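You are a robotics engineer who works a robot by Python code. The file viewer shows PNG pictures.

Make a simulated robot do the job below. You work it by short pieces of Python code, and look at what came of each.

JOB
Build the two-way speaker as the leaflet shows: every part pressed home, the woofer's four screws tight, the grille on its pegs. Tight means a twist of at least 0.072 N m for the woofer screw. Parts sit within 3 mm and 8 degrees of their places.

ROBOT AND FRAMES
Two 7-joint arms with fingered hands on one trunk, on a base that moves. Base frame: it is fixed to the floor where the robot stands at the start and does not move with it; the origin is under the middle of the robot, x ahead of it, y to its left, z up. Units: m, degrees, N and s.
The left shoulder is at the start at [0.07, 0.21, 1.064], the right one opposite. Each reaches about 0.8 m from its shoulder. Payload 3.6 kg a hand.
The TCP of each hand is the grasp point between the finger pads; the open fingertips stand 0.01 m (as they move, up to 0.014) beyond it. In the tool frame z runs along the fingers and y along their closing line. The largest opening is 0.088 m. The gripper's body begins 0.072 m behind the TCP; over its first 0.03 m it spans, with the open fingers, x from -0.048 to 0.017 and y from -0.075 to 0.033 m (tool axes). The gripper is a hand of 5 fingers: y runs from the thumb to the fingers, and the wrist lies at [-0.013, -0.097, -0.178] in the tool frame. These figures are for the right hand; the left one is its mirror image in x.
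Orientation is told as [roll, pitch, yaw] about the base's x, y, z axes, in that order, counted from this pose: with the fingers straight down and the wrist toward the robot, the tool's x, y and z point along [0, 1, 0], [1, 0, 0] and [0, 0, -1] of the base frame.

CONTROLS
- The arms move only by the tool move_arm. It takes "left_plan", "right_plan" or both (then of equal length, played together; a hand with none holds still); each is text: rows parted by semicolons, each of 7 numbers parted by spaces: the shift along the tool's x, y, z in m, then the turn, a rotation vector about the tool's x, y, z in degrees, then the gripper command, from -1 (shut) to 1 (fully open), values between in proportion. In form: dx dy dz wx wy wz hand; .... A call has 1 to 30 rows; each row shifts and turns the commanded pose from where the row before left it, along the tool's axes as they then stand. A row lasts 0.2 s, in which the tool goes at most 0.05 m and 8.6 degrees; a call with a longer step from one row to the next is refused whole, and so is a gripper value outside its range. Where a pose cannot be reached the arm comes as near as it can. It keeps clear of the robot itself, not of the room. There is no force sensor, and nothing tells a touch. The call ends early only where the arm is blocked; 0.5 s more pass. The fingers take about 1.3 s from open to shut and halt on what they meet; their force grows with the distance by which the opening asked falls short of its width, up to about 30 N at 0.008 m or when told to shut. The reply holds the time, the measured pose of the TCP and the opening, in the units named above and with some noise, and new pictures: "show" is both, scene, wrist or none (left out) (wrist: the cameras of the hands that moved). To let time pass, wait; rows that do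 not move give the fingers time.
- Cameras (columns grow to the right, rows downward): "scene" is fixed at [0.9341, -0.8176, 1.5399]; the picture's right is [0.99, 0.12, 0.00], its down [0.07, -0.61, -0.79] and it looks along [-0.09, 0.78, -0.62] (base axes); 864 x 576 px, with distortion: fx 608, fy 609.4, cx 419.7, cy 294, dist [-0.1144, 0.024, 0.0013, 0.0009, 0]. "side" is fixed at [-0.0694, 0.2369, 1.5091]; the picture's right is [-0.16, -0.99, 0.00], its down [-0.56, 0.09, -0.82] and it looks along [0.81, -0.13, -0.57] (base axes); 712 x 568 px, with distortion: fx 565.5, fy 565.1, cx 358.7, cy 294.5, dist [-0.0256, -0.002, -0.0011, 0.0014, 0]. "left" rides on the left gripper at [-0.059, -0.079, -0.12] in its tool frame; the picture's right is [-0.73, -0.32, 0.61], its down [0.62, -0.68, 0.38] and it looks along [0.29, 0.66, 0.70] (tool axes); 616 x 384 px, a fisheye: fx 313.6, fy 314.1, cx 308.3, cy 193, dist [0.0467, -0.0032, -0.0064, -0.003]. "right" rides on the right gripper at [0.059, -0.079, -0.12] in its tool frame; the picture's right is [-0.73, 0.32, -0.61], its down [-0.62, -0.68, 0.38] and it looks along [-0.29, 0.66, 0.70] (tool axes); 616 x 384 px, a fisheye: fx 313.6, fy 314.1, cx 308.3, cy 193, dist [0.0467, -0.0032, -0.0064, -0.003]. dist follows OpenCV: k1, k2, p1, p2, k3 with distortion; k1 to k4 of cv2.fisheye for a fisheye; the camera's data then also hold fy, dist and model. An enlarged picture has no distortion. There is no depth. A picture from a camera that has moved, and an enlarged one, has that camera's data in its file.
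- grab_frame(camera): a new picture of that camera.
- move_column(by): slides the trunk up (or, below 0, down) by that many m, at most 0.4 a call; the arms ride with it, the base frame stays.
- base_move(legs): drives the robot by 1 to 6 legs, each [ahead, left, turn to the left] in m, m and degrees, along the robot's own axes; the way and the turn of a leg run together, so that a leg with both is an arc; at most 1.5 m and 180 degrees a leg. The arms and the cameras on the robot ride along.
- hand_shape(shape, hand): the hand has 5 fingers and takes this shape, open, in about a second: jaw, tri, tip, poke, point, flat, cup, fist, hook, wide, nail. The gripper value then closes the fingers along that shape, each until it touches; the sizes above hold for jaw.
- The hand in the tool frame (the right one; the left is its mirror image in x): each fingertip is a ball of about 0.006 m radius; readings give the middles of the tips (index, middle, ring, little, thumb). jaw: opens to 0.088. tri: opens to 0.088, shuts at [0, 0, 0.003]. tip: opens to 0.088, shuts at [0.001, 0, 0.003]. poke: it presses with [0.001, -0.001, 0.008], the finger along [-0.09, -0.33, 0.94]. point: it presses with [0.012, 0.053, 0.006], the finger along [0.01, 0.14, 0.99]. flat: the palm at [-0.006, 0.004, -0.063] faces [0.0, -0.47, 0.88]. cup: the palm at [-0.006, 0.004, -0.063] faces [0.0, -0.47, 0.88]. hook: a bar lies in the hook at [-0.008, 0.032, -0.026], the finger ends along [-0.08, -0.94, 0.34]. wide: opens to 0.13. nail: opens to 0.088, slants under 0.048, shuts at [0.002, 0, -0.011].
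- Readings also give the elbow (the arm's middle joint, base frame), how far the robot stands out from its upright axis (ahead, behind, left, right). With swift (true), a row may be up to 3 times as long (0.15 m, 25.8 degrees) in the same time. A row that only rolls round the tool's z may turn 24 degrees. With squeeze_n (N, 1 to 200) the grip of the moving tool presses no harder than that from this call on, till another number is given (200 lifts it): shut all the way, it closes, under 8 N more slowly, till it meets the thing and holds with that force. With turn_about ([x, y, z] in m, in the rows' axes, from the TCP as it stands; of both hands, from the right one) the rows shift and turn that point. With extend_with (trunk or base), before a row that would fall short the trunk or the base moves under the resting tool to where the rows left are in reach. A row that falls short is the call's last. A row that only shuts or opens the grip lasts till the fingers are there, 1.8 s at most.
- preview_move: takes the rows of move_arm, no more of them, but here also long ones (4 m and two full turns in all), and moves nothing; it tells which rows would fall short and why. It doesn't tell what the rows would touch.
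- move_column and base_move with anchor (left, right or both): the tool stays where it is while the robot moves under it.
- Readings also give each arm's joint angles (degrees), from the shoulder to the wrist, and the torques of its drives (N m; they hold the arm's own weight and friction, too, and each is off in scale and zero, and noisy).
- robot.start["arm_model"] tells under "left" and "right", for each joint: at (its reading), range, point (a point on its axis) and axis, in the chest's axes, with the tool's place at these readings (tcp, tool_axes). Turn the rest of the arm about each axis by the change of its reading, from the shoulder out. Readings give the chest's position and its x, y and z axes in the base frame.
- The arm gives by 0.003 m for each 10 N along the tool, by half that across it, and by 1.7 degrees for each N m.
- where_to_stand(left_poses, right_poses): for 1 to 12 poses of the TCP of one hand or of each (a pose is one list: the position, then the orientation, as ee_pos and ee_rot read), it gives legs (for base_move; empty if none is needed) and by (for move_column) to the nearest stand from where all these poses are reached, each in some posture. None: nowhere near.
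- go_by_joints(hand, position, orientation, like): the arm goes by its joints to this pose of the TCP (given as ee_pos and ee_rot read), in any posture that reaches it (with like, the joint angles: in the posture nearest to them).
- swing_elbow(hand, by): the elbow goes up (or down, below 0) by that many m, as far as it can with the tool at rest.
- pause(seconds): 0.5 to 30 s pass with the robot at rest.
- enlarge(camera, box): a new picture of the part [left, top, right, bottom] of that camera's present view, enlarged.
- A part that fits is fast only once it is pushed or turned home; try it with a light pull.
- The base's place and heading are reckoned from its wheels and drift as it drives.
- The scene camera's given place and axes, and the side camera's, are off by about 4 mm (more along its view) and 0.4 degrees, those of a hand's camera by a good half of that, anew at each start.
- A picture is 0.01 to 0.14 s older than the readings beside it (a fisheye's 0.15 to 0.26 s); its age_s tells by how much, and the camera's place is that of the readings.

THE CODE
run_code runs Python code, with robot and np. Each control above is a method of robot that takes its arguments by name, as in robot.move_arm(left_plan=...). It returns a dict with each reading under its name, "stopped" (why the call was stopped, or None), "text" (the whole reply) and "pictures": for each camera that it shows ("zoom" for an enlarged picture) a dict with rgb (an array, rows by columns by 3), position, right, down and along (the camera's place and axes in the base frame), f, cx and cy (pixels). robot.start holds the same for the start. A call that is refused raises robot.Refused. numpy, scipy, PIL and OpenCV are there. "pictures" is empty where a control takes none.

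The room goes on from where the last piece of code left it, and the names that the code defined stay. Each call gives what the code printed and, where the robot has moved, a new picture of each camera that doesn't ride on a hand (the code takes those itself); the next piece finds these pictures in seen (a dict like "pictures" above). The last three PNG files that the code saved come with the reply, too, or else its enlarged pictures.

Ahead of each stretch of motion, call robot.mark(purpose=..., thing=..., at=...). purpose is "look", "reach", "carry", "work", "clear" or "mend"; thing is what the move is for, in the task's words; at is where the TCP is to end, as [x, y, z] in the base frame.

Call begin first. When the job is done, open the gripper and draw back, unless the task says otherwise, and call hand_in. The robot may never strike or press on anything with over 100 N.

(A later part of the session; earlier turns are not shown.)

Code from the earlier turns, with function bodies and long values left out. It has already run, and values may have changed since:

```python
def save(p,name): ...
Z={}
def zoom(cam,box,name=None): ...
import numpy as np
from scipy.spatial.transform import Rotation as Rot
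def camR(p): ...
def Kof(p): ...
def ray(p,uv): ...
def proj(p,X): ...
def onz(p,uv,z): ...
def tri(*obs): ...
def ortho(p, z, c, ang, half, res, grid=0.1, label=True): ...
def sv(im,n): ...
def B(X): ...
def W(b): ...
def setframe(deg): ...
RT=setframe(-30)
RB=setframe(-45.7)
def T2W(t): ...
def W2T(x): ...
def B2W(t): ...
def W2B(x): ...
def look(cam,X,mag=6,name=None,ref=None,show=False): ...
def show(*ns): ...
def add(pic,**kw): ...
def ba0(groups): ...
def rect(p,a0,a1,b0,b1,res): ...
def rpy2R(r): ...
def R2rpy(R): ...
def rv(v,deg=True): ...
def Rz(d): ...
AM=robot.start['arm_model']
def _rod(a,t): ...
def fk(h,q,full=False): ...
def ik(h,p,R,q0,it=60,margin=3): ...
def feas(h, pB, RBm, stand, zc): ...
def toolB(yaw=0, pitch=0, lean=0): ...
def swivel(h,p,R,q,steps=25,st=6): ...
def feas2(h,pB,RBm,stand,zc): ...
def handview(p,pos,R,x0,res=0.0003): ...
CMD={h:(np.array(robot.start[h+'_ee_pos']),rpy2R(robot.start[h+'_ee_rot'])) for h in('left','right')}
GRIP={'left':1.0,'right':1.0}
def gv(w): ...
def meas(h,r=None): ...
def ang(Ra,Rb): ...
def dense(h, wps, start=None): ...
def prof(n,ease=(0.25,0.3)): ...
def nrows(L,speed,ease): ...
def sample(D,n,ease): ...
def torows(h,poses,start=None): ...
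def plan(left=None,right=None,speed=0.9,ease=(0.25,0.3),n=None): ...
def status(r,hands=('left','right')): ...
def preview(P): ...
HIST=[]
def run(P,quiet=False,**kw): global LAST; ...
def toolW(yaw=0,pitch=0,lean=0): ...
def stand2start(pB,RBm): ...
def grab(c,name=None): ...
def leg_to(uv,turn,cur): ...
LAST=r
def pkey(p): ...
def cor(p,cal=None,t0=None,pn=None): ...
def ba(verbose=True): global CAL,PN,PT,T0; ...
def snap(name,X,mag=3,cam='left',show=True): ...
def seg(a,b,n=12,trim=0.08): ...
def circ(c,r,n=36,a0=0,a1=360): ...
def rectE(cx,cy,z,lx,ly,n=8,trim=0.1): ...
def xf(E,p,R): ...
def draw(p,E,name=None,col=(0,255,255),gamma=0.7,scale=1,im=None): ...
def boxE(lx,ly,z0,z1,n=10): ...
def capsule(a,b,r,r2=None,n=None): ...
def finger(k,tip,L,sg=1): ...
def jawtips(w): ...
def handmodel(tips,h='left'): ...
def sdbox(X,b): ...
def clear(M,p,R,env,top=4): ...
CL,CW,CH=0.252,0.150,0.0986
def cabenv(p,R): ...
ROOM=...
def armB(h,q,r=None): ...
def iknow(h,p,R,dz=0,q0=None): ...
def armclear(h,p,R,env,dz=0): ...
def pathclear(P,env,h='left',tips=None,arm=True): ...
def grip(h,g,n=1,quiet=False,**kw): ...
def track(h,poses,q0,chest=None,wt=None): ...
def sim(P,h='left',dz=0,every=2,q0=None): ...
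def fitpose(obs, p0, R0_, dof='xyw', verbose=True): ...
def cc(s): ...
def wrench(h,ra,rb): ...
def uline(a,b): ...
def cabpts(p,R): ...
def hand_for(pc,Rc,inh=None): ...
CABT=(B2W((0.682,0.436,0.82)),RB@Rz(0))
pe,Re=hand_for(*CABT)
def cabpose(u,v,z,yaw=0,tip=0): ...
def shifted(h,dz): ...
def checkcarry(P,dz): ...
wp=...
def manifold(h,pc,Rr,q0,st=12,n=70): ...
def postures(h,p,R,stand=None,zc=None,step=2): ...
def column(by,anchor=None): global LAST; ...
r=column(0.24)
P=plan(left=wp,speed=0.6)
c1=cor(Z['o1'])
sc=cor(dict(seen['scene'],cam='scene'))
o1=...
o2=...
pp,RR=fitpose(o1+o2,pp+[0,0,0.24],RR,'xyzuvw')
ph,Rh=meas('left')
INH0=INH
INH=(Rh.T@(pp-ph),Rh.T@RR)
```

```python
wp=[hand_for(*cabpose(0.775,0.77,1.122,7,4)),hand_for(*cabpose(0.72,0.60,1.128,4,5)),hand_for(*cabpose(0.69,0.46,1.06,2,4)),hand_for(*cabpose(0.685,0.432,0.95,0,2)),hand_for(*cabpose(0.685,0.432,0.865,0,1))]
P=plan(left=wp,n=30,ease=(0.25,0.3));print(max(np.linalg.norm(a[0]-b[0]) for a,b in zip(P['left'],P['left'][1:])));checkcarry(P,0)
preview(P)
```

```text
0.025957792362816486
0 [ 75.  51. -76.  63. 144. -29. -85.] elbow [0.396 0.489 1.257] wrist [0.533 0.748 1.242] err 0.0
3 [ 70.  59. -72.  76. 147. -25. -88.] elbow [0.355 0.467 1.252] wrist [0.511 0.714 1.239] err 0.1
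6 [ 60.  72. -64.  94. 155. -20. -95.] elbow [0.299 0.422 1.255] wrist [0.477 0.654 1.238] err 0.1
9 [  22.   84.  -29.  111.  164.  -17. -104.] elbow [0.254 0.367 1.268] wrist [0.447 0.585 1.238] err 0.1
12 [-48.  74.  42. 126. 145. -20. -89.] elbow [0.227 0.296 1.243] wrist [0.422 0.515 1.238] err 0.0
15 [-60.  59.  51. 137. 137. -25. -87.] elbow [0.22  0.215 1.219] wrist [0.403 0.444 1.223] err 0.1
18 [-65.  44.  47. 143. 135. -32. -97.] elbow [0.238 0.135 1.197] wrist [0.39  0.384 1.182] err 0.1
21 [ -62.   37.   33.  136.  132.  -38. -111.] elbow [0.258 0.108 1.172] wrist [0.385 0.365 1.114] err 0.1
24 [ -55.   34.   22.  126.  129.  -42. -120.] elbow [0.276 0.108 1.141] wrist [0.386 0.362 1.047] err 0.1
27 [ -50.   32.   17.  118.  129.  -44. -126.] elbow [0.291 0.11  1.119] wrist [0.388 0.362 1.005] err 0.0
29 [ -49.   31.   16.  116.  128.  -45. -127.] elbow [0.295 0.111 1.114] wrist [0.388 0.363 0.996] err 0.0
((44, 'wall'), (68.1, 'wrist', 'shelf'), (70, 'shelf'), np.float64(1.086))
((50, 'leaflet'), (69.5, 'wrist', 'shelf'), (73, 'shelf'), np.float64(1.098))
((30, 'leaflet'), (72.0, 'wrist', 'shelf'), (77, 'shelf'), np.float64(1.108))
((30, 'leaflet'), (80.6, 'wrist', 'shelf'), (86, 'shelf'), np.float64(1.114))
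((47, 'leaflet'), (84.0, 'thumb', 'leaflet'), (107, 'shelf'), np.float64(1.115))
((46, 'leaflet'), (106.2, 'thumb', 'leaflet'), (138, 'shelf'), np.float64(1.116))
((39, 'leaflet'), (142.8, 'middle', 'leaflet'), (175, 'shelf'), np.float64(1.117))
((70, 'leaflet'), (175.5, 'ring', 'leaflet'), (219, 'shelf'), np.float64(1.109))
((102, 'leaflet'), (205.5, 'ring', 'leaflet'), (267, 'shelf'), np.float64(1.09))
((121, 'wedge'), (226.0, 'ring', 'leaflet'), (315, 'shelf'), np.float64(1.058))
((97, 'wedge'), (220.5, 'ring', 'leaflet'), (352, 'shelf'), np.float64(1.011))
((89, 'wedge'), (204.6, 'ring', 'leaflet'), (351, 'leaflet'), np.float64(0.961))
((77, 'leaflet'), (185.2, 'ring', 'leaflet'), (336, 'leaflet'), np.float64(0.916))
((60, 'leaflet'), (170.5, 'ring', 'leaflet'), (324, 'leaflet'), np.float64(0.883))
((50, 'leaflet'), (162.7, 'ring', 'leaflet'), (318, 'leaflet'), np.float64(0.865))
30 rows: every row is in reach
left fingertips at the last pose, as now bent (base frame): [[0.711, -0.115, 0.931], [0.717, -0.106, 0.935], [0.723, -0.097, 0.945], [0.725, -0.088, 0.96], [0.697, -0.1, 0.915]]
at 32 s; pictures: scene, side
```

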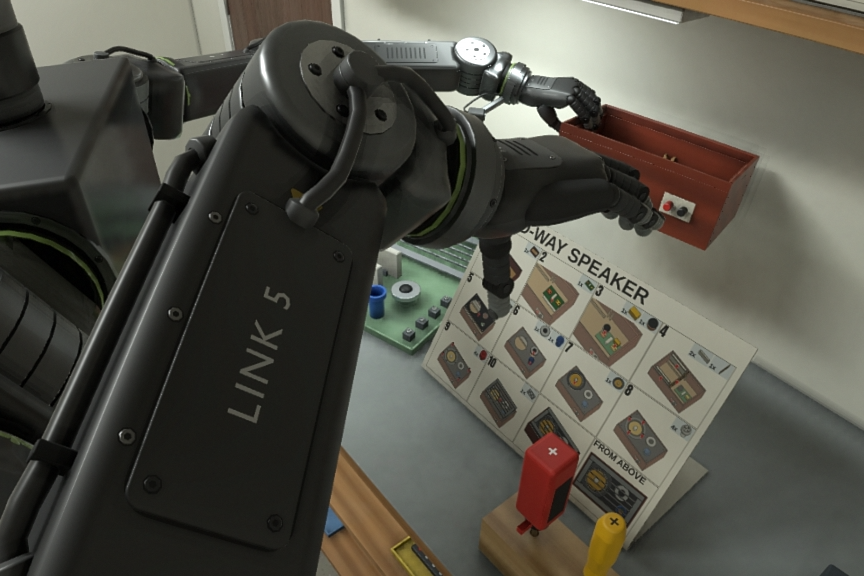

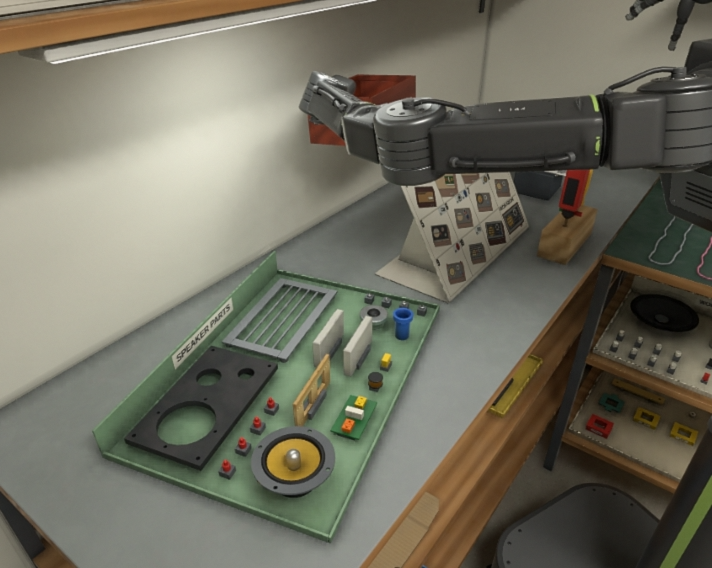

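```python
def swung(h,by):
    q0=np.array(LAST[h+'_joint angles']);p,R,pts,_=fk(h,q0,True);z0=pts[3][2];q=q0.copy()
    for k in range(400):
        pp_,RR_,pts,axs=fk(h,q,True)
        if abs(pts[3][2]-z0)>=abs(by): break
        J=np.vstack([np.cross(axs,pp_-pts).T,0.2*axs.T]);n=np.linalg.svd(J)[2][-1]
        dz=fk(h,q+n*0.5,True)[2][3][2]-pts[3][2]
        if abs(dz)<2e-5: break
        q,e,_=ik(h,p,R,q+n*np.sign(dz*by)*1.0,margin=0)
    return q
for by in(-0.05,-0.09):
    q=swung('left',by);print(by,q.round());sim(P,every=3,q0=q)
```

```text
-0.05 [ 60.  44. -43.  61. 112. -40. -71.]
0 [ 60.  45. -43.  63. 112. -39. -71.] elbow [0.413 0.483 1.205] wrist [0.533 0.748 1.242] err 0.0
3 [ 52.  52. -39.  76. 115. -35. -71.] elbow [0.373 0.46  1.196] wrist [0.511 0.714 1.239] err 0.1
6 [ 37.  64. -31.  94. 124. -28. -73.] elbow [0.312 0.415 1.2  ] wrist [0.477 0.654 1.238] err 0.0
9 [  7.  77. -10. 111. 140. -21. -83.] elbow [0.258 0.362 1.233] wrist [0.447 0.585 1.238] err 0.0
12 [-39.  70.  35. 126. 134. -23. -79.] elbow [0.231 0.293 1.222] wrist [0.422 0.515 1.238] err 0.0
15 [-52.  55.  47. 137. 127. -29. -78.] elbow [0.23  0.21  1.192] wrist [0.403 0.444 1.223] err 0.1
18 [-58.  39.  45. 143. 126. -37. -89.] elbow [0.253 0.126 1.168] wrist [0.39  0.384 1.182] err 0.1
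21 [ -57.   32.   34.  136.  124.  -44. -104.] elbow [0.278 0.095 1.147] wrist [0.385 0.365 1.114] err 0.1
24 [ -52.   28.   25.  126.  122.  -47. -115.] elbow [0.298 0.093 1.121] wrist [0.386 0.362 1.047] err 0.1
27 [ -48.   26.   20.  118.  122.  -49. -121.] elbow [0.313 0.097 1.103] wrist [0.388 0.362 1.005] err 0.0
29 [ -47.   25.   19.  116.  122.  -50. -122.] elbow [0.316 0.098 1.099] wrist [0.388 0.363 0.996] err 0.0
-0.09 [ 52.  33. -15.  61.  87. -54. -68.]
0 [ 51.  33. -15.  63.  87. -53. -68.] elbow [0.455 0.477 1.163] wrist [0.533 0.748 1.242] err 0.0
3 [ 42.  38. -11.  76.  90. -52. -65.] elbow [0.422 0.453 1.14 ] wrist [0.511 0.714 1.239] err 0.1
6 [ 27.  44.  -2.  94.  95. -49. -62.] elbow [0.371 0.408 1.118] wrist [0.477 0.654 1.238] err 0.1
9 [  8.  48.  11. 111.  98. -48. -57.] elbow [0.325 0.352 1.109] wrist [0.447 0.585 1.238] err 0.1
12 [-10.  45.  28. 126. 100. -50. -56.] elbow [0.303 0.288 1.096] wrist [0.422 0.515 1.238] err 0.1
15 [-25.  35.  40. 137. 104. -55. -60.] elbow [0.308 0.208 1.077] wrist [0.403 0.444 1.223] err 0.1
18 [-38.  21.  45. 143. 108. -61. -73.] elbow [0.338 0.118 1.07 ] wrist [0.39  0.384 1.182] err 0.1
21 [-42.  12.  39. 136. 108. -66. -91.] elbow [0.368 0.076 1.07 ] wrist [0.385 0.365 1.114] err 0.1
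24 [ -41.    9.   34.  126.  106.  -68. -104.] elbow [0.387 0.07  1.062] wrist [0.386 0.362 1.047] err 0.1
27 [ -39.    8.   31.  118.  105.  -69. -111.] elbow [0.398 0.074 1.054] wrist [0.388 0.362 1.005] err 0.0
29 [ -39.    7.   30.  116.  105.  -69. -113.] elbow [0.4   0.075 1.053] wrist [0.388 0.363 0.996] err 0.0
at 32 s; pictures: none, as the robot has not moved
```

```python
robot.mark(purpose='carry',thing='cabinet',at=list(hand_for(*CABT)[0]))
r=robot.swing_elbow(hand='left',by=-0.075);LAST=r;HIST.append(r);status(r,['left']);print(r['left_fingertips'])
tips0=np.array(HIST[-2]['left_fingertips'])
wp=[hand_for(*cabpose(0.775,0.77,1.124,7,4)),hand_for(*cabpose(0.71,0.61,1.128,4,5)),hand_for(*cabpose(0.675,0.485,1.055,2,4)),hand_for(*cabpose(0.68,0.442,0.95,0,2)),hand_for(*cabpose(0.685,0.432,0.865,0,1))]
P=plan(left=wp,n=30,ease=(0.25,0.3))
if np.abs(np.array(r['left_fingertips'])-tips0).max()<0.002 and 'every row is in reach' in preview(P)['text']:
    r=run(P);print(r['left_fingertips'])
snap('p1',CMD['left'][0],1.6);snap('p2',B2W((0.68,0.43,0.9)),4,'side')
```

```text
left B [0.6956 0.842  1.1597] err mm [-2.3  3.2 -0.9] rot err [-0.15  0.02 -0.09] w 0.0067 q [54.9, 38.5, -27.4, 60.9, 98.1, -47.0, -68.9] elbow [0.44 0.48 1.18]
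t 33.7 chest z 1.3058 stopped None
[[-0.006, 0.0114, 0.004], [0.0082, 0.0104, 0.0035], [0.0228, 0.0162, -0.0001], [0.0355, 0.0209, -0.0106], [-0.0015, -0.017, 0.0027]]
at 34 s; pictures: scene, side, p1.png, p2.png
```

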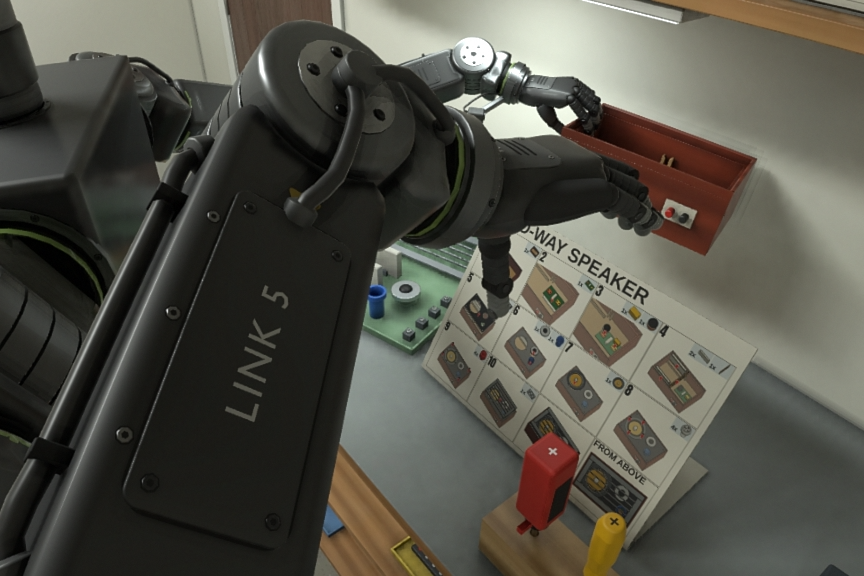

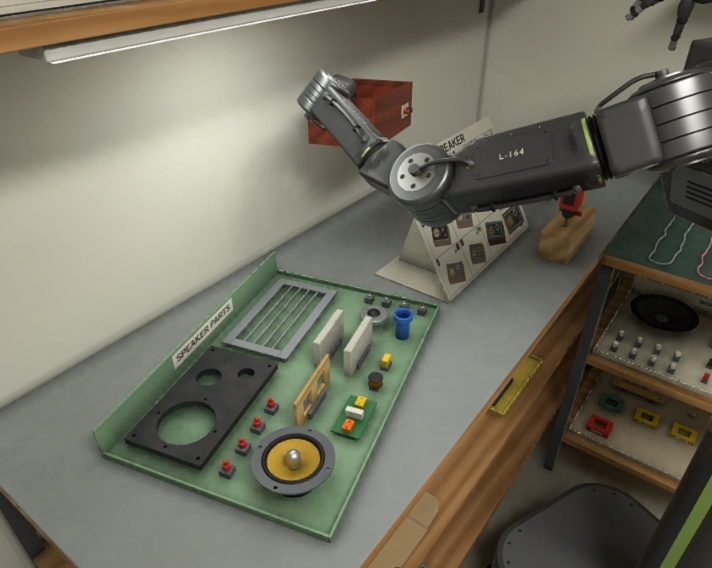

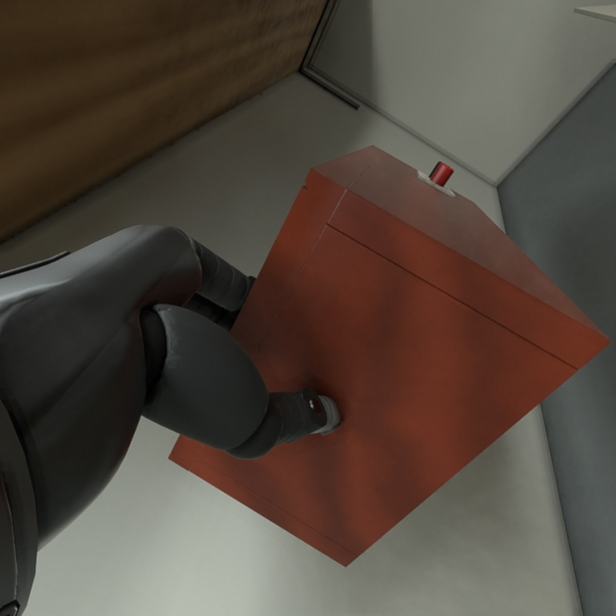

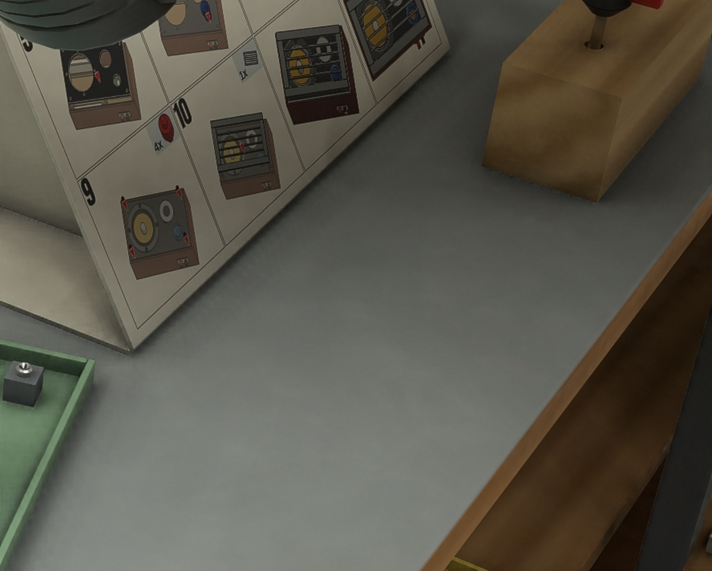

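```python
c1=cor(Z['p1']);sc=cor(dict(seen['scene'],cam='scene'))
o1=[(c1,cc('bFL'),(610,340)),(c1,cc('bBL'),(346,567)),(c1,cc('tBL'),(168,457)),(c1,cc('tFL'),(310,169)),(c1,cc('tFR'),(372,145)),(c1,cc('bFR'),(470,199))]
o2=[(sc,cc('tBR'),(756,157)),(sc,cc('bFR'),(706,255)),(sc,cc('tFL'),(562,128)),(sc,cc('tBL'),(604,103)),(sc,cc('tFR'),(728,190))]
pp,RR=fitpose(o1+o2,pp,RR,'xyzuvw')
for s in('bFL','bBL','bFR','bBR'): print(s,W2B(pp+RR@cc(s)))
ph,Rh=meas('left');INH=(Rh.T@(pp-ph),Rh.T@RR)
print('TCP in cabinet',RR.T@(ph-pp))
for t in LAST['left_fingertips']: print(RR.T@(ph+Rh@np.array(t)-pp))
print(clear(handmodel(LAST['left_fingertips']),*meas('left'),cabenv(pp,RR),8))
print(LAST['left_joint torques'])
```

```text
B [0.8063 0.8673 1.0842] rot [-2.951   4.1454 14.3176] res [ 0.4 -0.1 -1.4  0.  -0.1  3.2  0.  -0.1 -0.2 -1.9  1.7  0.5  3.3  0.6  2.3 -0.7  0.6 -1.  -0.8  0.3  7.7  1.3]
bFL [0.7033 0.7637 1.0972]
bBL [0.6657 0.9087 1.0895]
bFR [0.9469 0.8258 1.079 ]
bBR [0.9093 0.9709 1.0713]
TCP in cabinet [-0.1187 -0.0006  0.0671]
[-0.1063 -0.0053  0.0697]
[-0.1102  0.0077  0.074 ]
[-0.1108  0.0195  0.0849]
[-0.1162  0.0271  0.0993]
[-0.1297  0.      0.0539]
[(-2.8, 'ring', 'left'), (-2.8, 'thumb', 'left'), (-2.7, 'index', 'leftrim'), (-2.2, 'middle', 'left'), (-2.1, 'little', 'leftrim'), (-1.5, 'index', 'left'), (1.0, 'middle', 'leftrim'), (3.2, 'ring', 'leftrim')]
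[21.45, 3.32, 8.24, 7.61, 2.6, 2.39, 0.36]
at 34 s; pictures: none, as the robot has not moved
```

```python
pT=B2W((0.62,0.828,0.985))
for tip in(-22,-24,-26):
    Rc=cabpose(0,0,0,16,tip)[1];R=Rc@INH[1].T;X=W2B(cabpts(pT+R@INH[0],Rc));print(tip,X.min(0),X.max(0),R2rpy(R))
Rc=cabpose(0,0,0,16,-24)[1];RT1=Rc@INH[1].T
P=plan(left=[(pT,RT1)],n=8,ease=(0.25,0.45));checkcarry(P,0);preview(P)
o=track('left',P['left'],LAST['left_joint angles']);print(W2B(o[-1][1]))
```

```text
-22 [0.5692 0.7479 0.8311] [0.8692 0.9663 1.0169] [ 22.9879 -17.9314 -33.2421]
-24 [0.5672 0.7473 0.8242] [0.8669 0.9656 1.0167] [ 22.8595 -15.9352 -33.2047]
-26 [0.5654 0.7468 0.8174] [0.8643 0.9649 1.0165] [ 22.7335 -13.9389 -33.1722]
0 [ 54.  39. -28.  62.  98. -47. -69.] elbow [0.433 0.479 1.18 ] wrist [0.531 0.749 1.235] err 0.0
3 [ 48.  41. -30.  59.  96. -47. -75.] elbow [0.421 0.467 1.164] wrist [0.511 0.745 1.177] err 0.1
6 [ 46.  40. -32.  53.  94. -46. -82.] elbow [0.422 0.46  1.152] wrist [0.497 0.742 1.126] err 0.0
7 [ 46.  40. -32.  52.  94. -46. -83.] elbow [0.423 0.46  1.151] wrist [0.496 0.742 1.121] err 0.0
((28, 'wall'), (75.3, 'wrist', 'shelf'), (80, 'shelf'), np.float64(1.056))
((30, 'wall'), (86.7, 'cam', 'leaflet'), (118, 'shelf'), np.float64(0.976))
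((33, 'wall'), (86.5, 'palm', 'leaflet'), (132, 'leaflet'), np.float64(0.893))
((36, 'wall'), (92.6, 'palm', 'leaflet'), (129, 'leaflet'), np.float64(0.833))
8 rows: every row is in reach
left fingertips at the last pose, as now bent (base frame): [[1.035, 0.126, 0.983], [1.04, 0.137, 0.989], [1.05, 0.146, 0.999], [1.054, 0.152, 1.013], [1.014, 0.145, 0.978]]
[0.4228 0.4601 1.1512]
at 34 s; pictures: scene, side
```

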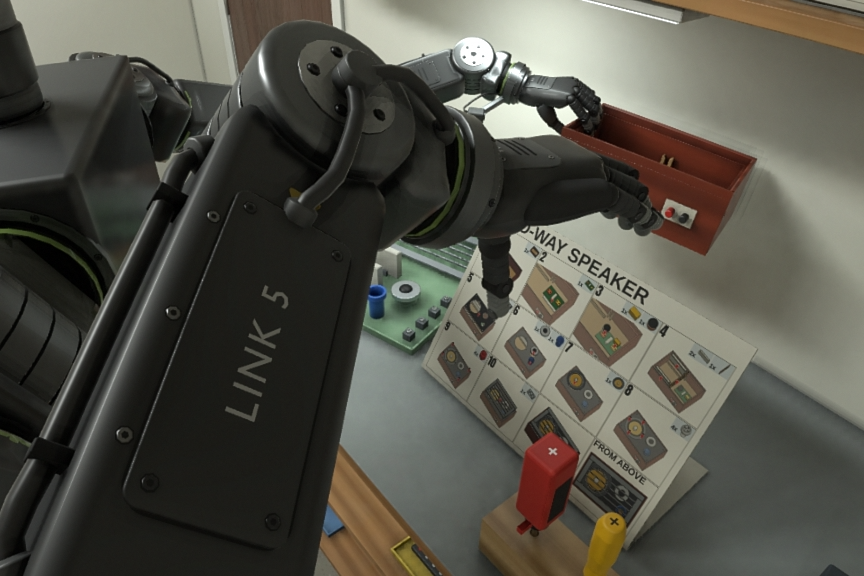

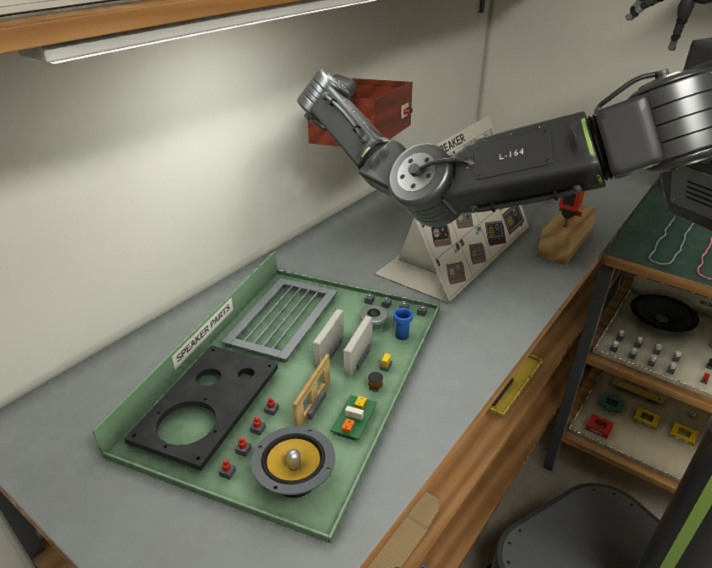

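```python
robot.mark(purpose='mend',thing='cabinet',at=list(pT))
r=run(P);print(r['left_fingertips'])
snap('q1',CMD['left'][0],1.6);snap('q2',B2W((0.74,0.86,0.9)),4,'side')
```

```text
left B [0.619  0.8309 0.984 ] err mm [-1.   2.9 -1. ] rot err [ 0.02 -0.37  0.19] w 0.0068 q [45.1, 38.8, -29.0, 51.3, 92.3, -47.2, -83.6] elbow [0.42 0.46 1.15]
t 36.0 chest z 1.3076 stopped None
[[-0.007, 0.0101, 0.003], [0.0079, 0.0123, 0.0032], [0.0232, 0.0185, -0.0006], [0.035, 0.0229, -0.0102], [-0.0008, -0.0157, 0.0029]]
at 36 s; pictures: scene, side, q1.png, q2.png
```

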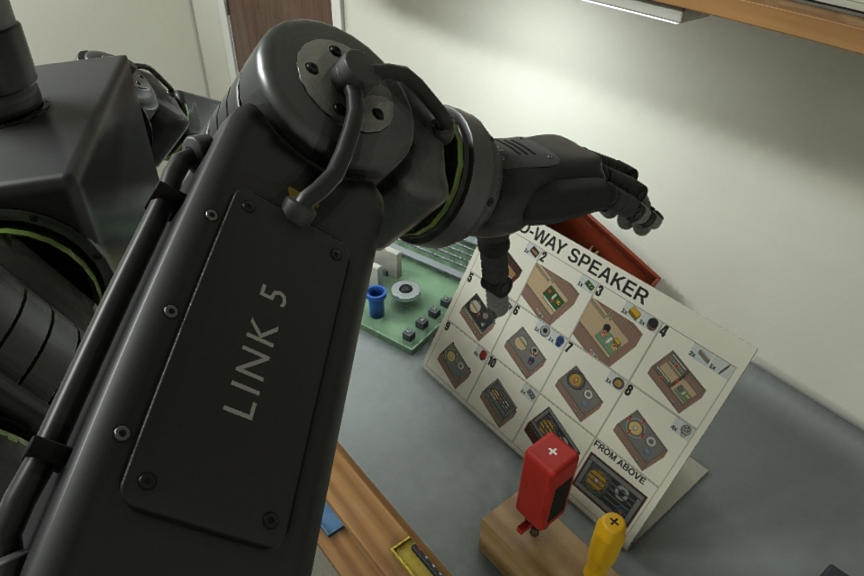

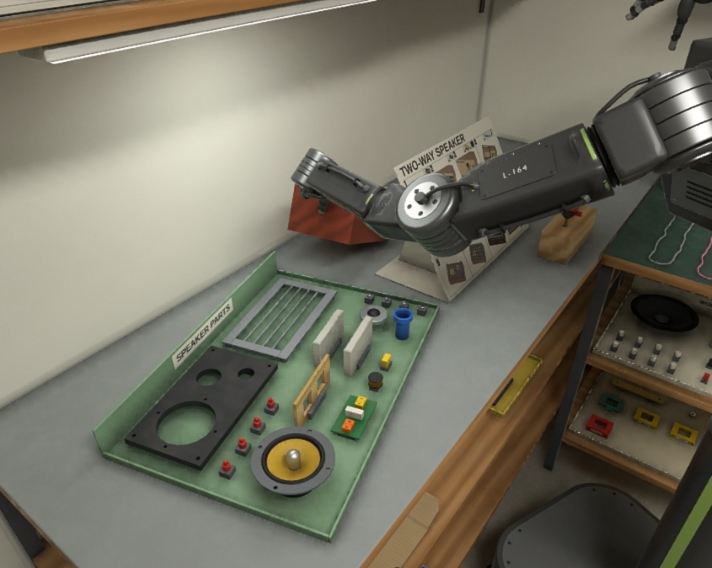

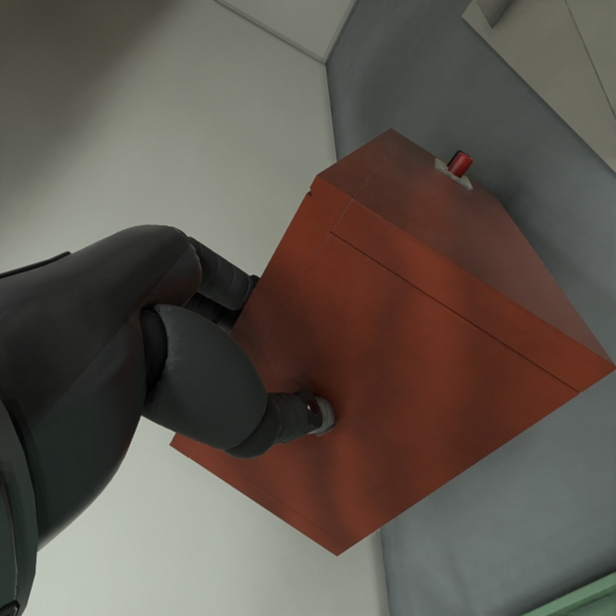

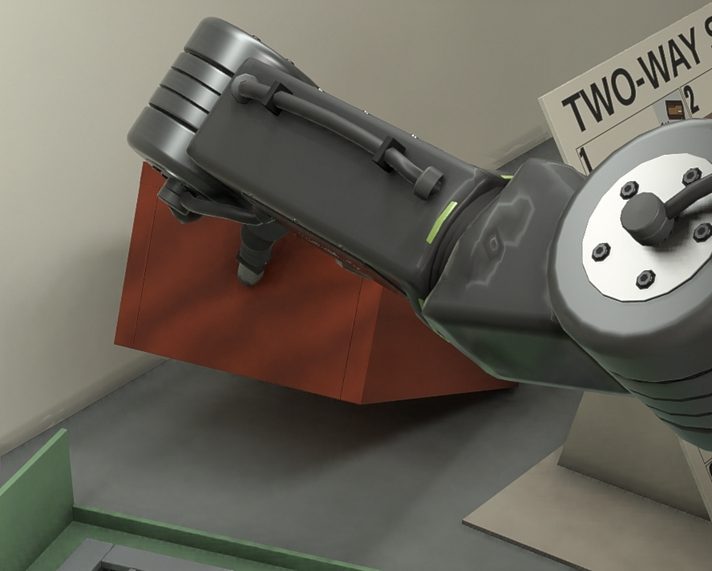

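```python
c1=cor(Z['q1']);c2=cor(Z['q2'])
o1=[(c1,cc('bBL'),(337,555)),(c1,cc('tBL'),(169,444)),(c1,cc('tFL'),(314,178)),(c1,cc('tFR'),(392,128)),(c1,cc('bFR'),(497,198))]
o2=[(c2,cc('bBL'),(114,344)),(c2,cc('bFL'),(359,404))]
ph,Rh=meas('left')
pp,RR=fitpose(o1+o2,ph+Rh@INH[0],Rh@INH[1],'xyzuvw')
for s in('bFL','bBL','bFR','bBR'): print(s,W2B(pp+RR@cc(s)))
INH=(Rh.T@(pp-ph),Rh.T@RR);print('TCP in cabinet',RR.T@(ph-pp))
for t in LAST['left_fingertips']: print(RR.T@(ph+Rh@np.array(t)-pp))
```

```text
B [0.6956 0.8502 0.872 ] rot [ 0.2653 25.2707 11.2548] res [-1.   1.3  2.7  1.2  1.2  0.4  2.4  0.7 -1.4 -5.9  0.1 -3.5  0.9 -4.8]
bFL [0.5983 0.7544 0.9255]
bBL [0.5693 0.9016 0.9261]
bFR [0.8218 0.7989 0.8179]
bBR [0.7928 0.9461 0.8185]
TCP in cabinet [-0.1191 -0.0037  0.0676]
[-0.1078 -0.0087  0.0703]
[-0.1102  0.0052  0.0758]
[-0.1121  0.0179  0.0867]
[-0.1179  0.0251  0.0996]
[-0.1289 -0.0037  0.055 ]
at 36 s; pictures: none, as the robot has not moved
```

```python
robot.mark(purpose='mend',thing='cabinet',at=list(CMD['left'][0]+[0,0,-0.103]))
r=column(-0.103);print(r['left_fingertips'])
snap('r1',CMD['left'][0],1.6);snap('r2',B2W((0.72,0.86,0.87)),4,'side')
```

```text
left B [0.6196 0.8288 0.8894] err mm [-0.4  0.8  7.4] rot err [ 0.47 -1.5  -0.35] w 0.0067 q [45.6, 39.6, -30.4, 51.5, 95.0, -46.6, -84.4] elbow [0.42 0.46 1.05]
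right B [1.0381 0.3614 1.2183] err mm [0.3 0.8 0.6] rot err [ 0.22  0.15 -0.12] w 0.0878 q [116.6, 81.2, -80.6, 144.1, 72.5, -68.1, 55.7] elbow [ 1.2  -0.01  1.24]
t 38.0 chest z 1.2028 stopped None
[[-0.0052, 0.0096, 0.0043], [0.0079, 0.0123, 0.0032], [0.0223, 0.0142, -0.0015], [0.0353, 0.0165, -0.0103], [-0.0054, -0.0086, 0.0025]]
at 38 s; pictures: scene, side, r1.png, r2.png
```

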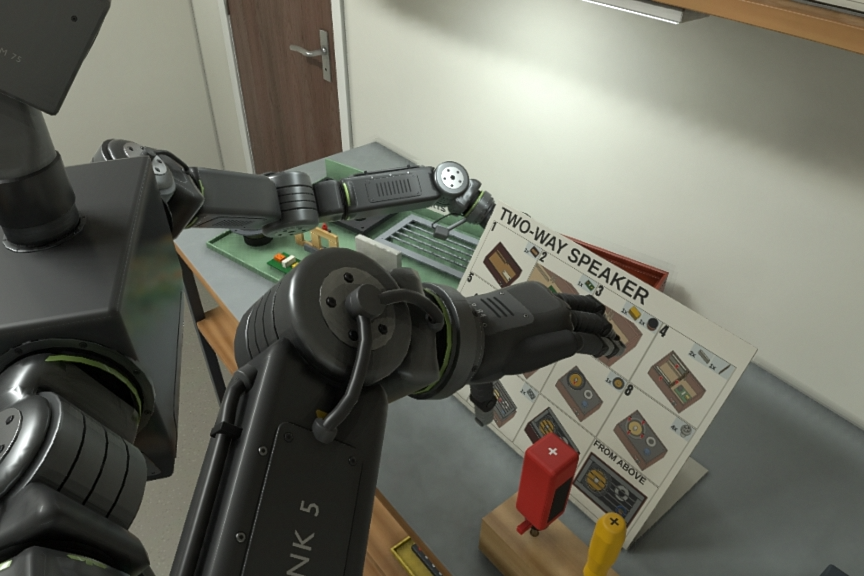

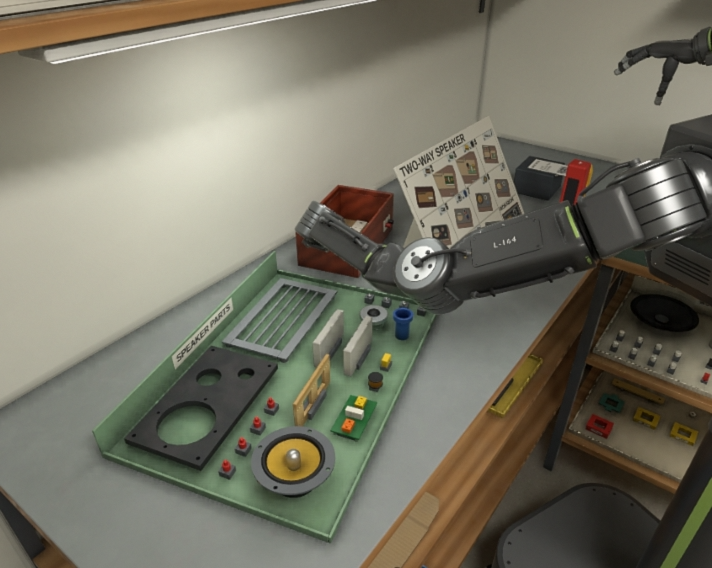

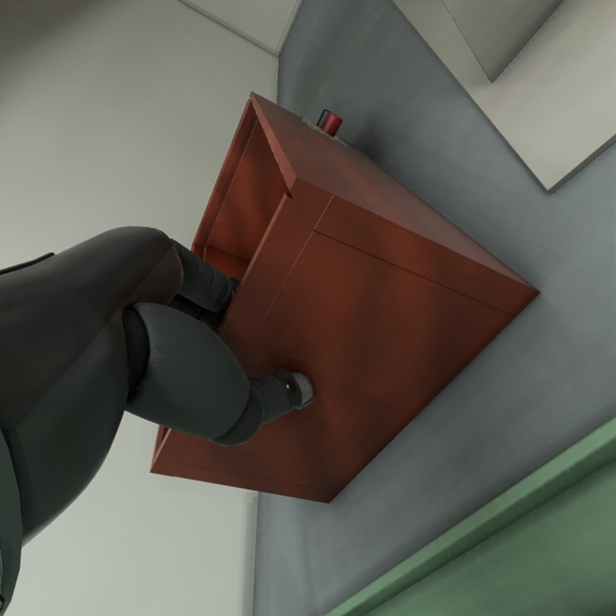

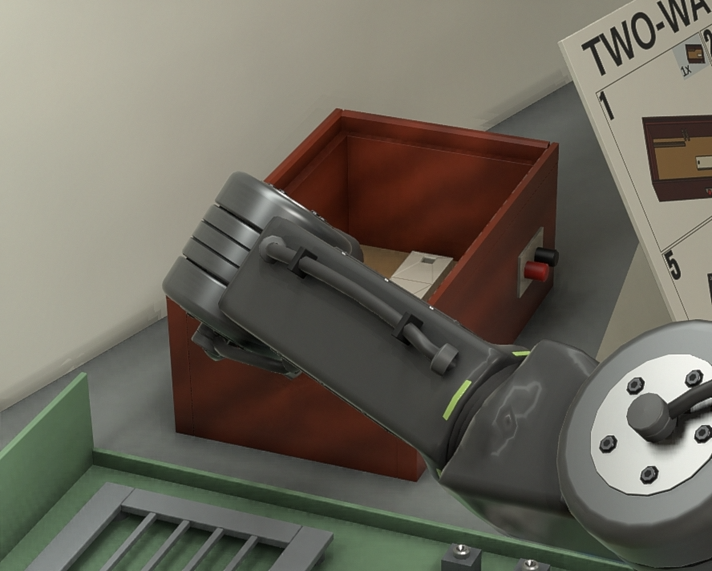

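```python
c1=cor(Z['r1']);c2=cor(Z['r2'])
o1=[(c1,cc('bFL'),(539,292)),(c1,cc('bBL'),(328,503)),(c1,cc('tBL'),(150,471)),(c1,cc('tFL'),(297,179)),(c1,cc('tFR'),(251,92))]
o2=[(c2,cc('bBL'),(176,431)),(c2,cc('bFL'),(417,480)),(c2,cc('tBR'),(338,108)),(c2,cc('tFR'),(559,143)),(c2,cc('bFR'),(552,283))]
fitpose(o1,*cabpose(0.73,0.86,0.82,17));fitpose(o2,*cabpose(0.73,0.86,0.82,17))
CABP,CABR=fitpose(o1+o2,*cabpose(0.73,0.86,0.82,17));CE=cabenv(CABP,CABR);cy=Rot.from_matrix(RB.T@CABR).as_euler('xyz',degrees=True)[2]
def offs(w,o):
    t=np.array(jawtips(w));t[:,1]+=o;return t
for pitch,lean,dep,dx in[(6,13,0.046,-0.004),(8,14,0.046,-0.003),(8,14,0.049,-0.003),(10,14,0.046,-0.002)]:
    R=toolW(-90+cy,pitch,lean);p=CABP+CABR@[-CL/2+dx,-0.002,CH-dep]
    print(pitch,lean,dep,W2B(p),armclear('left',p,R,ROOM),clear(handmodel(jawtips(0.056)),p,R,CE,3),clear(handmodel(offs(0.012,0.006-dx)),p,R,CE,8))
```

```text
B [0.737  0.8633 0.82  ] rot [ 0.      0.     15.7447] res [-1.1  0.  -1.4  0.3  0.3  1.1  1.  -0.6  0.5 -0.7]
B [0.7356 0.8633 0.82  ] rot [ 0.      0.     15.7945] res [-0.2 -0.3 -0.   0.1 -1.3  0.   0.1 -0.3  1.5  0.2]
B [0.7366 0.8634 0.82  ] rot [ 0.      0.     15.8439] res [-0.7  0.5 -1.3  1.3  0.1  2.2  1.1 -0.1  0.3 -0.1  0.9 -1.   1.  -0.8 -0.7 -0.5  0.6 -1.   2.  -0.5]
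6 13 0.046 [0.6121 0.826  0.8726] (np.float64(0.1), 0.586, (121, 'leaflet')) [(5.4, 'index', 'leftrim'), (7.3, 'index', 'left'), (10.0, 'palm', 'leftrim')] [(-0.8, 'thumb', 'left'), (-0.0, 'little', 'left'), (-0.0, 'middle', 'left'), (0.3, 'index', 'left'), (0.3, 'ring', 'left'), (3.7, 'index', 'leftrim'), (8.9, 'little', 'leftrim'), (10.0, 'palm', 'leftrim')]
8 14 0.046 [0.613  0.8263 0.8726] (np.float64(0.0), 0.584, (125, 'leaflet')) [(4.9, 'index', 'leftrim'), (7.3, 'index', 'left'), (9.9, 'palm', 'leftrim')] [(-0.9, 'little', 'left'), (-0.9, 'thumb', 'left'), (-0.1, 'middle', 'left'), (0.0, 'ring', 'left'), (0.4, 'index', 'left'), (3.0, 'index', 'leftrim'), (8.4, 'little', 'leftrim'), (9.9, 'palm', 'leftrim')]
8 14 0.049 [0.613  0.8263 0.8696] (np.float64(0.0), 0.584, (125, 'leaflet')) [(3.2, 'index', 'leftrim'), (5.6, 'index', 'left'), (6.9, 'palm', 'leftrim')] [(-0.9, 'little', 'left'), (-0.9, 'thumb', 'left'), (-0.1, 'middle', 'left'), (0.0, 'ring', 'left'), (0.4, 'index', 'left'), (1.8, 'index', 'leftrim'), (6.7, 'little', 'leftrim'), (6.9, 'palm', 'leftrim')]
10 14 0.046 [0.614  0.8265 0.8726] (np.float64(0.0), 0.584, (129, 'leaflet')) [(4.6, 'index', 'leftrim'), (7.5, 'index', 'left'), (10.0, 'palm', 'leftrim')] [(-1.6, 'little', 'left'), (-1.0, 'thumb', 'left'), (-0.3, 'ring', 'left'), (-0.2, 'middle', 'left'), (0.4, 'index', 'left'), (2.5, 'index', 'leftrim'), (7.6, 'little', 'leftrim'), (9.8, 'middle', 'leftrim')]
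at 38 s; pictures: none, as the robot has not moved
```

```python
R3=toolW(-90+cy,8,14);p3=CABP+CABR@[-CL/2-0.004,-0.002,CH-0.050]
pc,Rc=CMD['left'];GRIP['left']=gv(0.058)
P=plan(left=[(p3,R3)],speed=0.35);print(pathclear(P,{**CE,**ROOM}))
P['left']=[(pc,Rc,gv(0.058))]+P['left']+[(p3,R3,-1)]
robot.mark(purpose='mend',thing='cabinet',at=list(p3))
r=run(P);print(r['left_fingertips'],r['left_joint torques'])
snap('s1',p3,1.6)
ax=CABR[:,1];R4=rv(-ax*13)@R3;p4=p3+[0,0,0.03]
robot.mark(purpose='carry',thing='cabinet',at=list(p4))
r=run(plan(left=[(p4,R4)],speed=0.4));print(r['left_fingertips'],r['left_joint torques'])
snap('s2',p4,1.6);snap('s3',B2W((0.72,0.86,0.89)),4,'side')
```

```text
((1.9, 'index', 'leftrim'), 4)
left B [0.6118 0.8281 0.8702] err mm [-0.3  2.1  1.6] rot err [ 0.19  0.05 -0.02] w 0.0137 q [54.3, 36.4, -37.0, 40.2, 88.3, -54.5, -76.8] elbow [0.45 0.48 1.07]
t 44.6 chest z 1.2023 stopped None
[[-0.006, 0.0181, 0.0029], [0.0091, 0.0188, 0.0026], [0.0231, 0.02, 0.0004], [0.0362, 0.0218, -0.01], [-0.0008, 0.0003, -0.0001]] [13.56, 5.72, 2.15, 3.05, 0.19, -0.03, 0.0]
left B [0.6105 0.8279 0.8979] err mm [-1.6  1.9 -0.7] rot err [-0.41  0.4  -0.05] w 0.0121 q [48.8, 38.9, -27.8, 45.3, 98.1, -54.4, -82.4] elbow [0.43 0.47 1.06]
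t 46.6 chest z 1.2023 stopped None
[[-0.0046, 0.0145, 0.0025], [0.0096, 0.016, 0.0026], [0.0237, 0.0188, 0.0], [0.0347, 0.0257, -0.0095], [0.0012, -0.0055, 0.0021]] [19.68, 5.05, 6.31, 7.17, 2.63, 1.19, 0.13]
at 47 s; pictures: scene, side, s1.png, s2.png, s3.png
```

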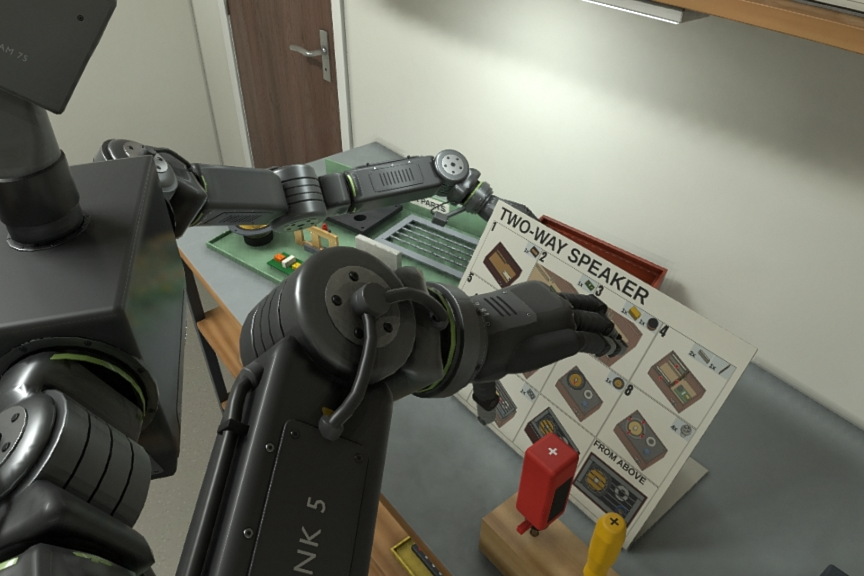

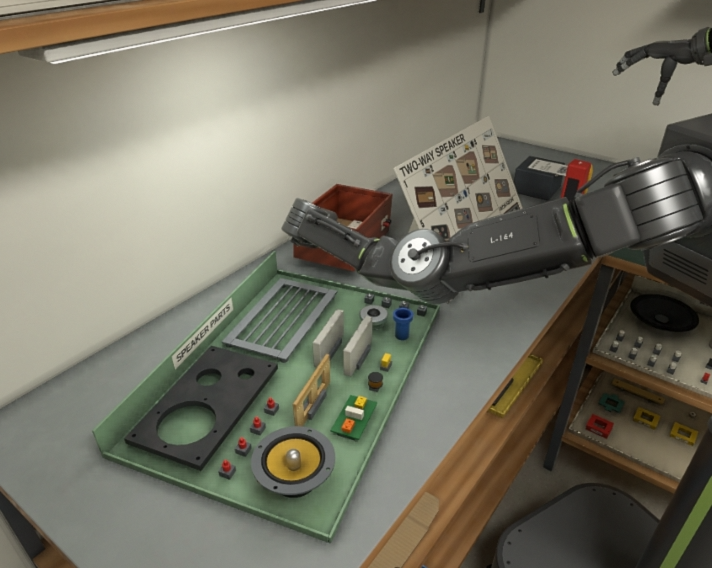

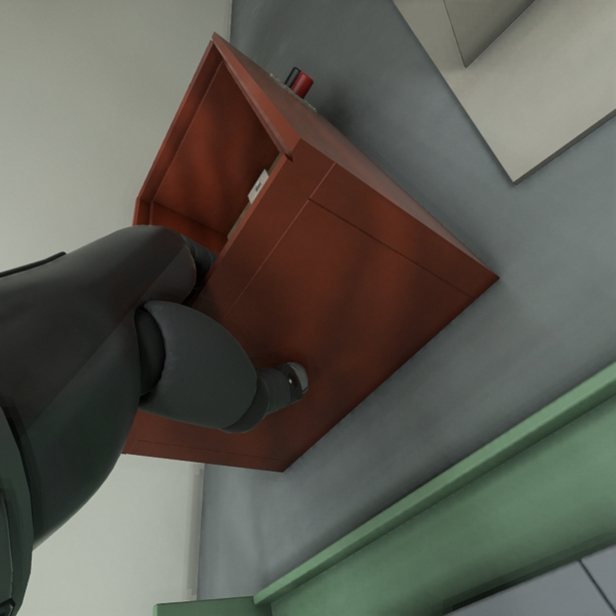

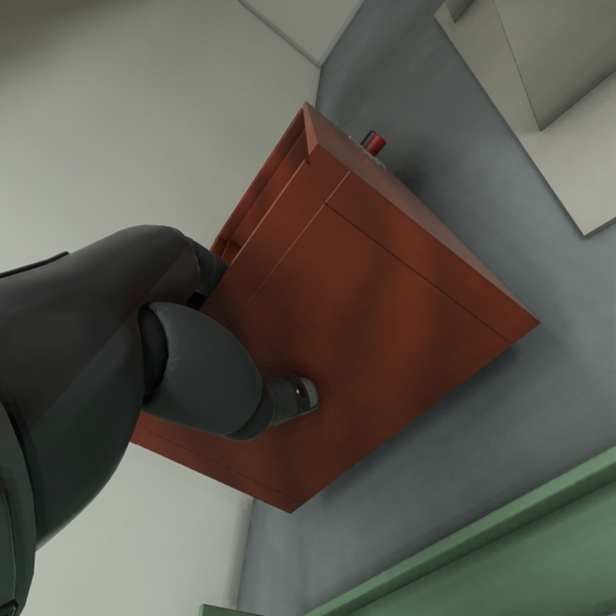

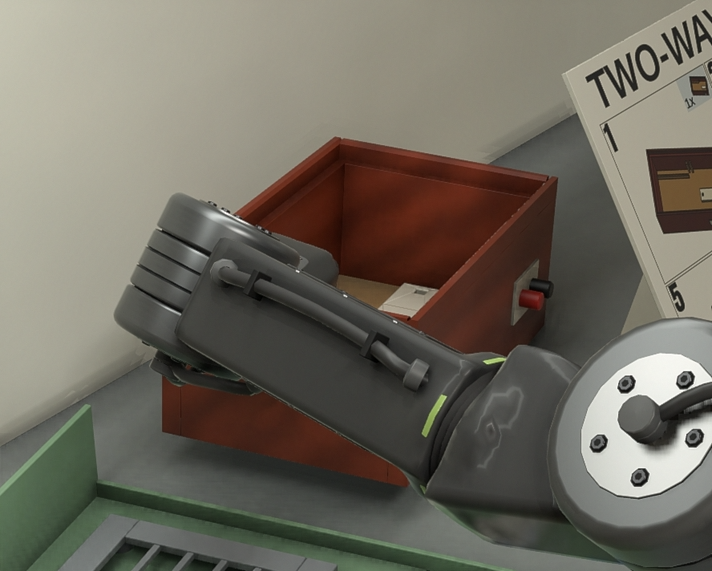

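```python
def report(pp,RR):
    global INH
    ph,Rh=meas('left');INH=(Rh.T@(pp-ph),Rh.T@RR)
    print('corner z',[round((pp+RR@cc(s))[2],4) for s in('bFL','bBL','bFR','bBR')],'TCP in cabinet',RR.T@(ph-pp),'rel pitch',np.degrees(np.arcsin((RR.T@Rh)[2,1])))
    print([np.round(RR.T@(ph+Rh@np.array(t)-pp),4) for t in LAST['left_fingertips']])
    print(clear(handmodel(LAST['left_fingertips']),ph,Rh,cabenv(pp,RR),8))
c1=cor(Z['s2']);c2=cor(Z['s3'])
o1=[(c1,cc('bFL'),(541,322)),(c1,cc('bBL'),(291,513)),(c1,cc('tFL'),(318,145)),(c1,cc('tFR'),(305,102))]
o2=[(c2,cc('bBL'),(162,431)),(c2,cc('bFL'),(405,486)),(c2,cc('tBR'),(336,137)),(c2,cc('tFR'),(558,177)),(c2,cc('bFR'),(544,321))]
pp,RR=fitpose(o1+o2,CABP,CABR,'xyzuvw');report(pp,RR)
```

```text
B [0.7241 0.8643 0.8339] rot [ 1.2278  5.487  16.0745] res [ 0.4  0.7 -0.4  2.9  0.2  1.   2.9  1.7  1.6 -1.6  3.8 -2.9 -0.4 -0.7  0.2 -1.5  1.3  0.2]
corner z [np.float64(0.8444), np.float64(0.8476), np.float64(0.8203), np.float64(0.8235)] TCP in cabinet [-0.1248 -0.0023  0.0523] rel pitch 25.984473639858585
[array([-0.1102, -0.0062,  0.0556]), array([-0.1103,  0.0077,  0.0589]), array([-0.1103,  0.0209,  0.0651]), array([-0.1093,  0.0296,  0.0786]), array([-0.129 , -0.0008,  0.0483])]
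[(-5.5, 'index', 'leftrim'), (-3.5, 'thumb', 'left'), (-3.2, 'index', 'left'), (-2.3, 'middle', 'left'), (-2.3, 'ring', 'left'), (-1.3, 'little', 'left'), (0.7, 'little', 'leftrim'), (0.8, 'middle', 'leftrim')]
at 47 s; pictures: none, as the robot has not moved
```

```python
ROOM['parts']=(T2W((0.48,0.55,0.85)),RT,np.array([0.28,0.19,0.035]))
w1=hand_for(*cabpose(0.68,0.855,0.94,18,4))
wp=[w1,hand_for(*cabpose(0.53,0.76,0.975,20,4)),hand_for(*cabpose(0.485,0.60,0.975,12,4)),hand_for(*cabpose(0.56,0.46,0.96,4,4)),hand_for(*cabpose(0.675,0.43,0.915,0,4)),hand_for(*cabpose(0.685,0.43,0.85,0,3))]
P=plan(left=wp,speed=0.9);print(len(P['left']));checkcarry(P,0);preview(P)
```

```text
22
0 [ 48.  39. -27.  46.  99. -54. -82.] elbow [0.425 0.466 1.057] wrist [0.469 0.754 1.032] err 0.0
3 [ 43.  48. -20.  57. 106. -57. -77.] elbow [0.378 0.449 1.066] wrist [0.413 0.739 1.082] err 0.1
6 [ 19.  66.  -3.  73. 120. -58. -75.] elbow [0.286 0.382 1.09 ] wrist [0.307 0.672 1.118] err 0.0
9 [-25.  62.  42.  85. 124. -68. -79.] elbow [0.244 0.29  1.079] wrist [0.22  0.578 1.123] err 0.0
12 [-41.  46.  62. 104. 125. -81. -79.] elbow [0.249 0.195 1.048] wrist [0.21  0.476 1.121] err 0.1
15 [-49.  31.  61. 129. 122. -78. -77.] elbow [0.278 0.117 1.028] wrist [0.291 0.4   1.101] err 0.0
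18 [-45.  31.  39. 135. 106. -65. -76.] elbow [0.292 0.125 1.008] wrist [0.381 0.401 1.046] err 0.1
21 [-44.  29.  32. 130. 103. -63. -83.] elbow [0.302 0.121 0.997] wrist [0.387 0.401 1.003] err 0.0
((32, 'wall'), (31.8, 'thumb', 'parts'), (97, 'parts'), np.float64(0.832))
((30, 'parts'), (57.2, 'thumb', 'parts'), (126, 'parts'), np.float64(0.894))
((47, 'wall'), (99.0, 'thumb', 'parts'), (139, 'parts'), np.float64(0.943))
((51, 'leaflet'), (117.8, 'thumb', 'parts'), (161, 'parts'), np.float64(0.961))
((17, 'leaflet'), (122.7, 'thumb', 'parts'), (171, 'parts'), np.float64(0.966))
((44, 'leaflet'), (122.7, 'thumb', 'parts'), (162, 'parts'), np.float64(0.966))
((48, 'leaflet'), (120.4, 'thumb', 'parts'), (168, 'parts'), np.float64(0.964))
((54, 'wedge'), (114.3, 'thumb', 'parts'), (174, 'parts'), np.float64(0.953))
((49, 'parts'), (118.7, 'thumb', 'parts'), (165, 'parts'), np.float64(0.933))
((25, 'parts'), (99.4, 'ring', 'parts'), (129, 'parts'), np.float64(0.889))
((25, 'parts'), (78.1, 'little', 'parts'), (96, 'parts'), np.float64(0.849))
22 rows: every row is in reach
left fingertips at the last pose, as now bent (base frame): [[0.704, -0.112, 0.9], [0.714, -0.104, 0.902], [0.722, -0.094, 0.909], [0.729, -0.087, 0.923], [0.695, -0.096, 0.891]]
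at 47 s; pictures: scene, side
```

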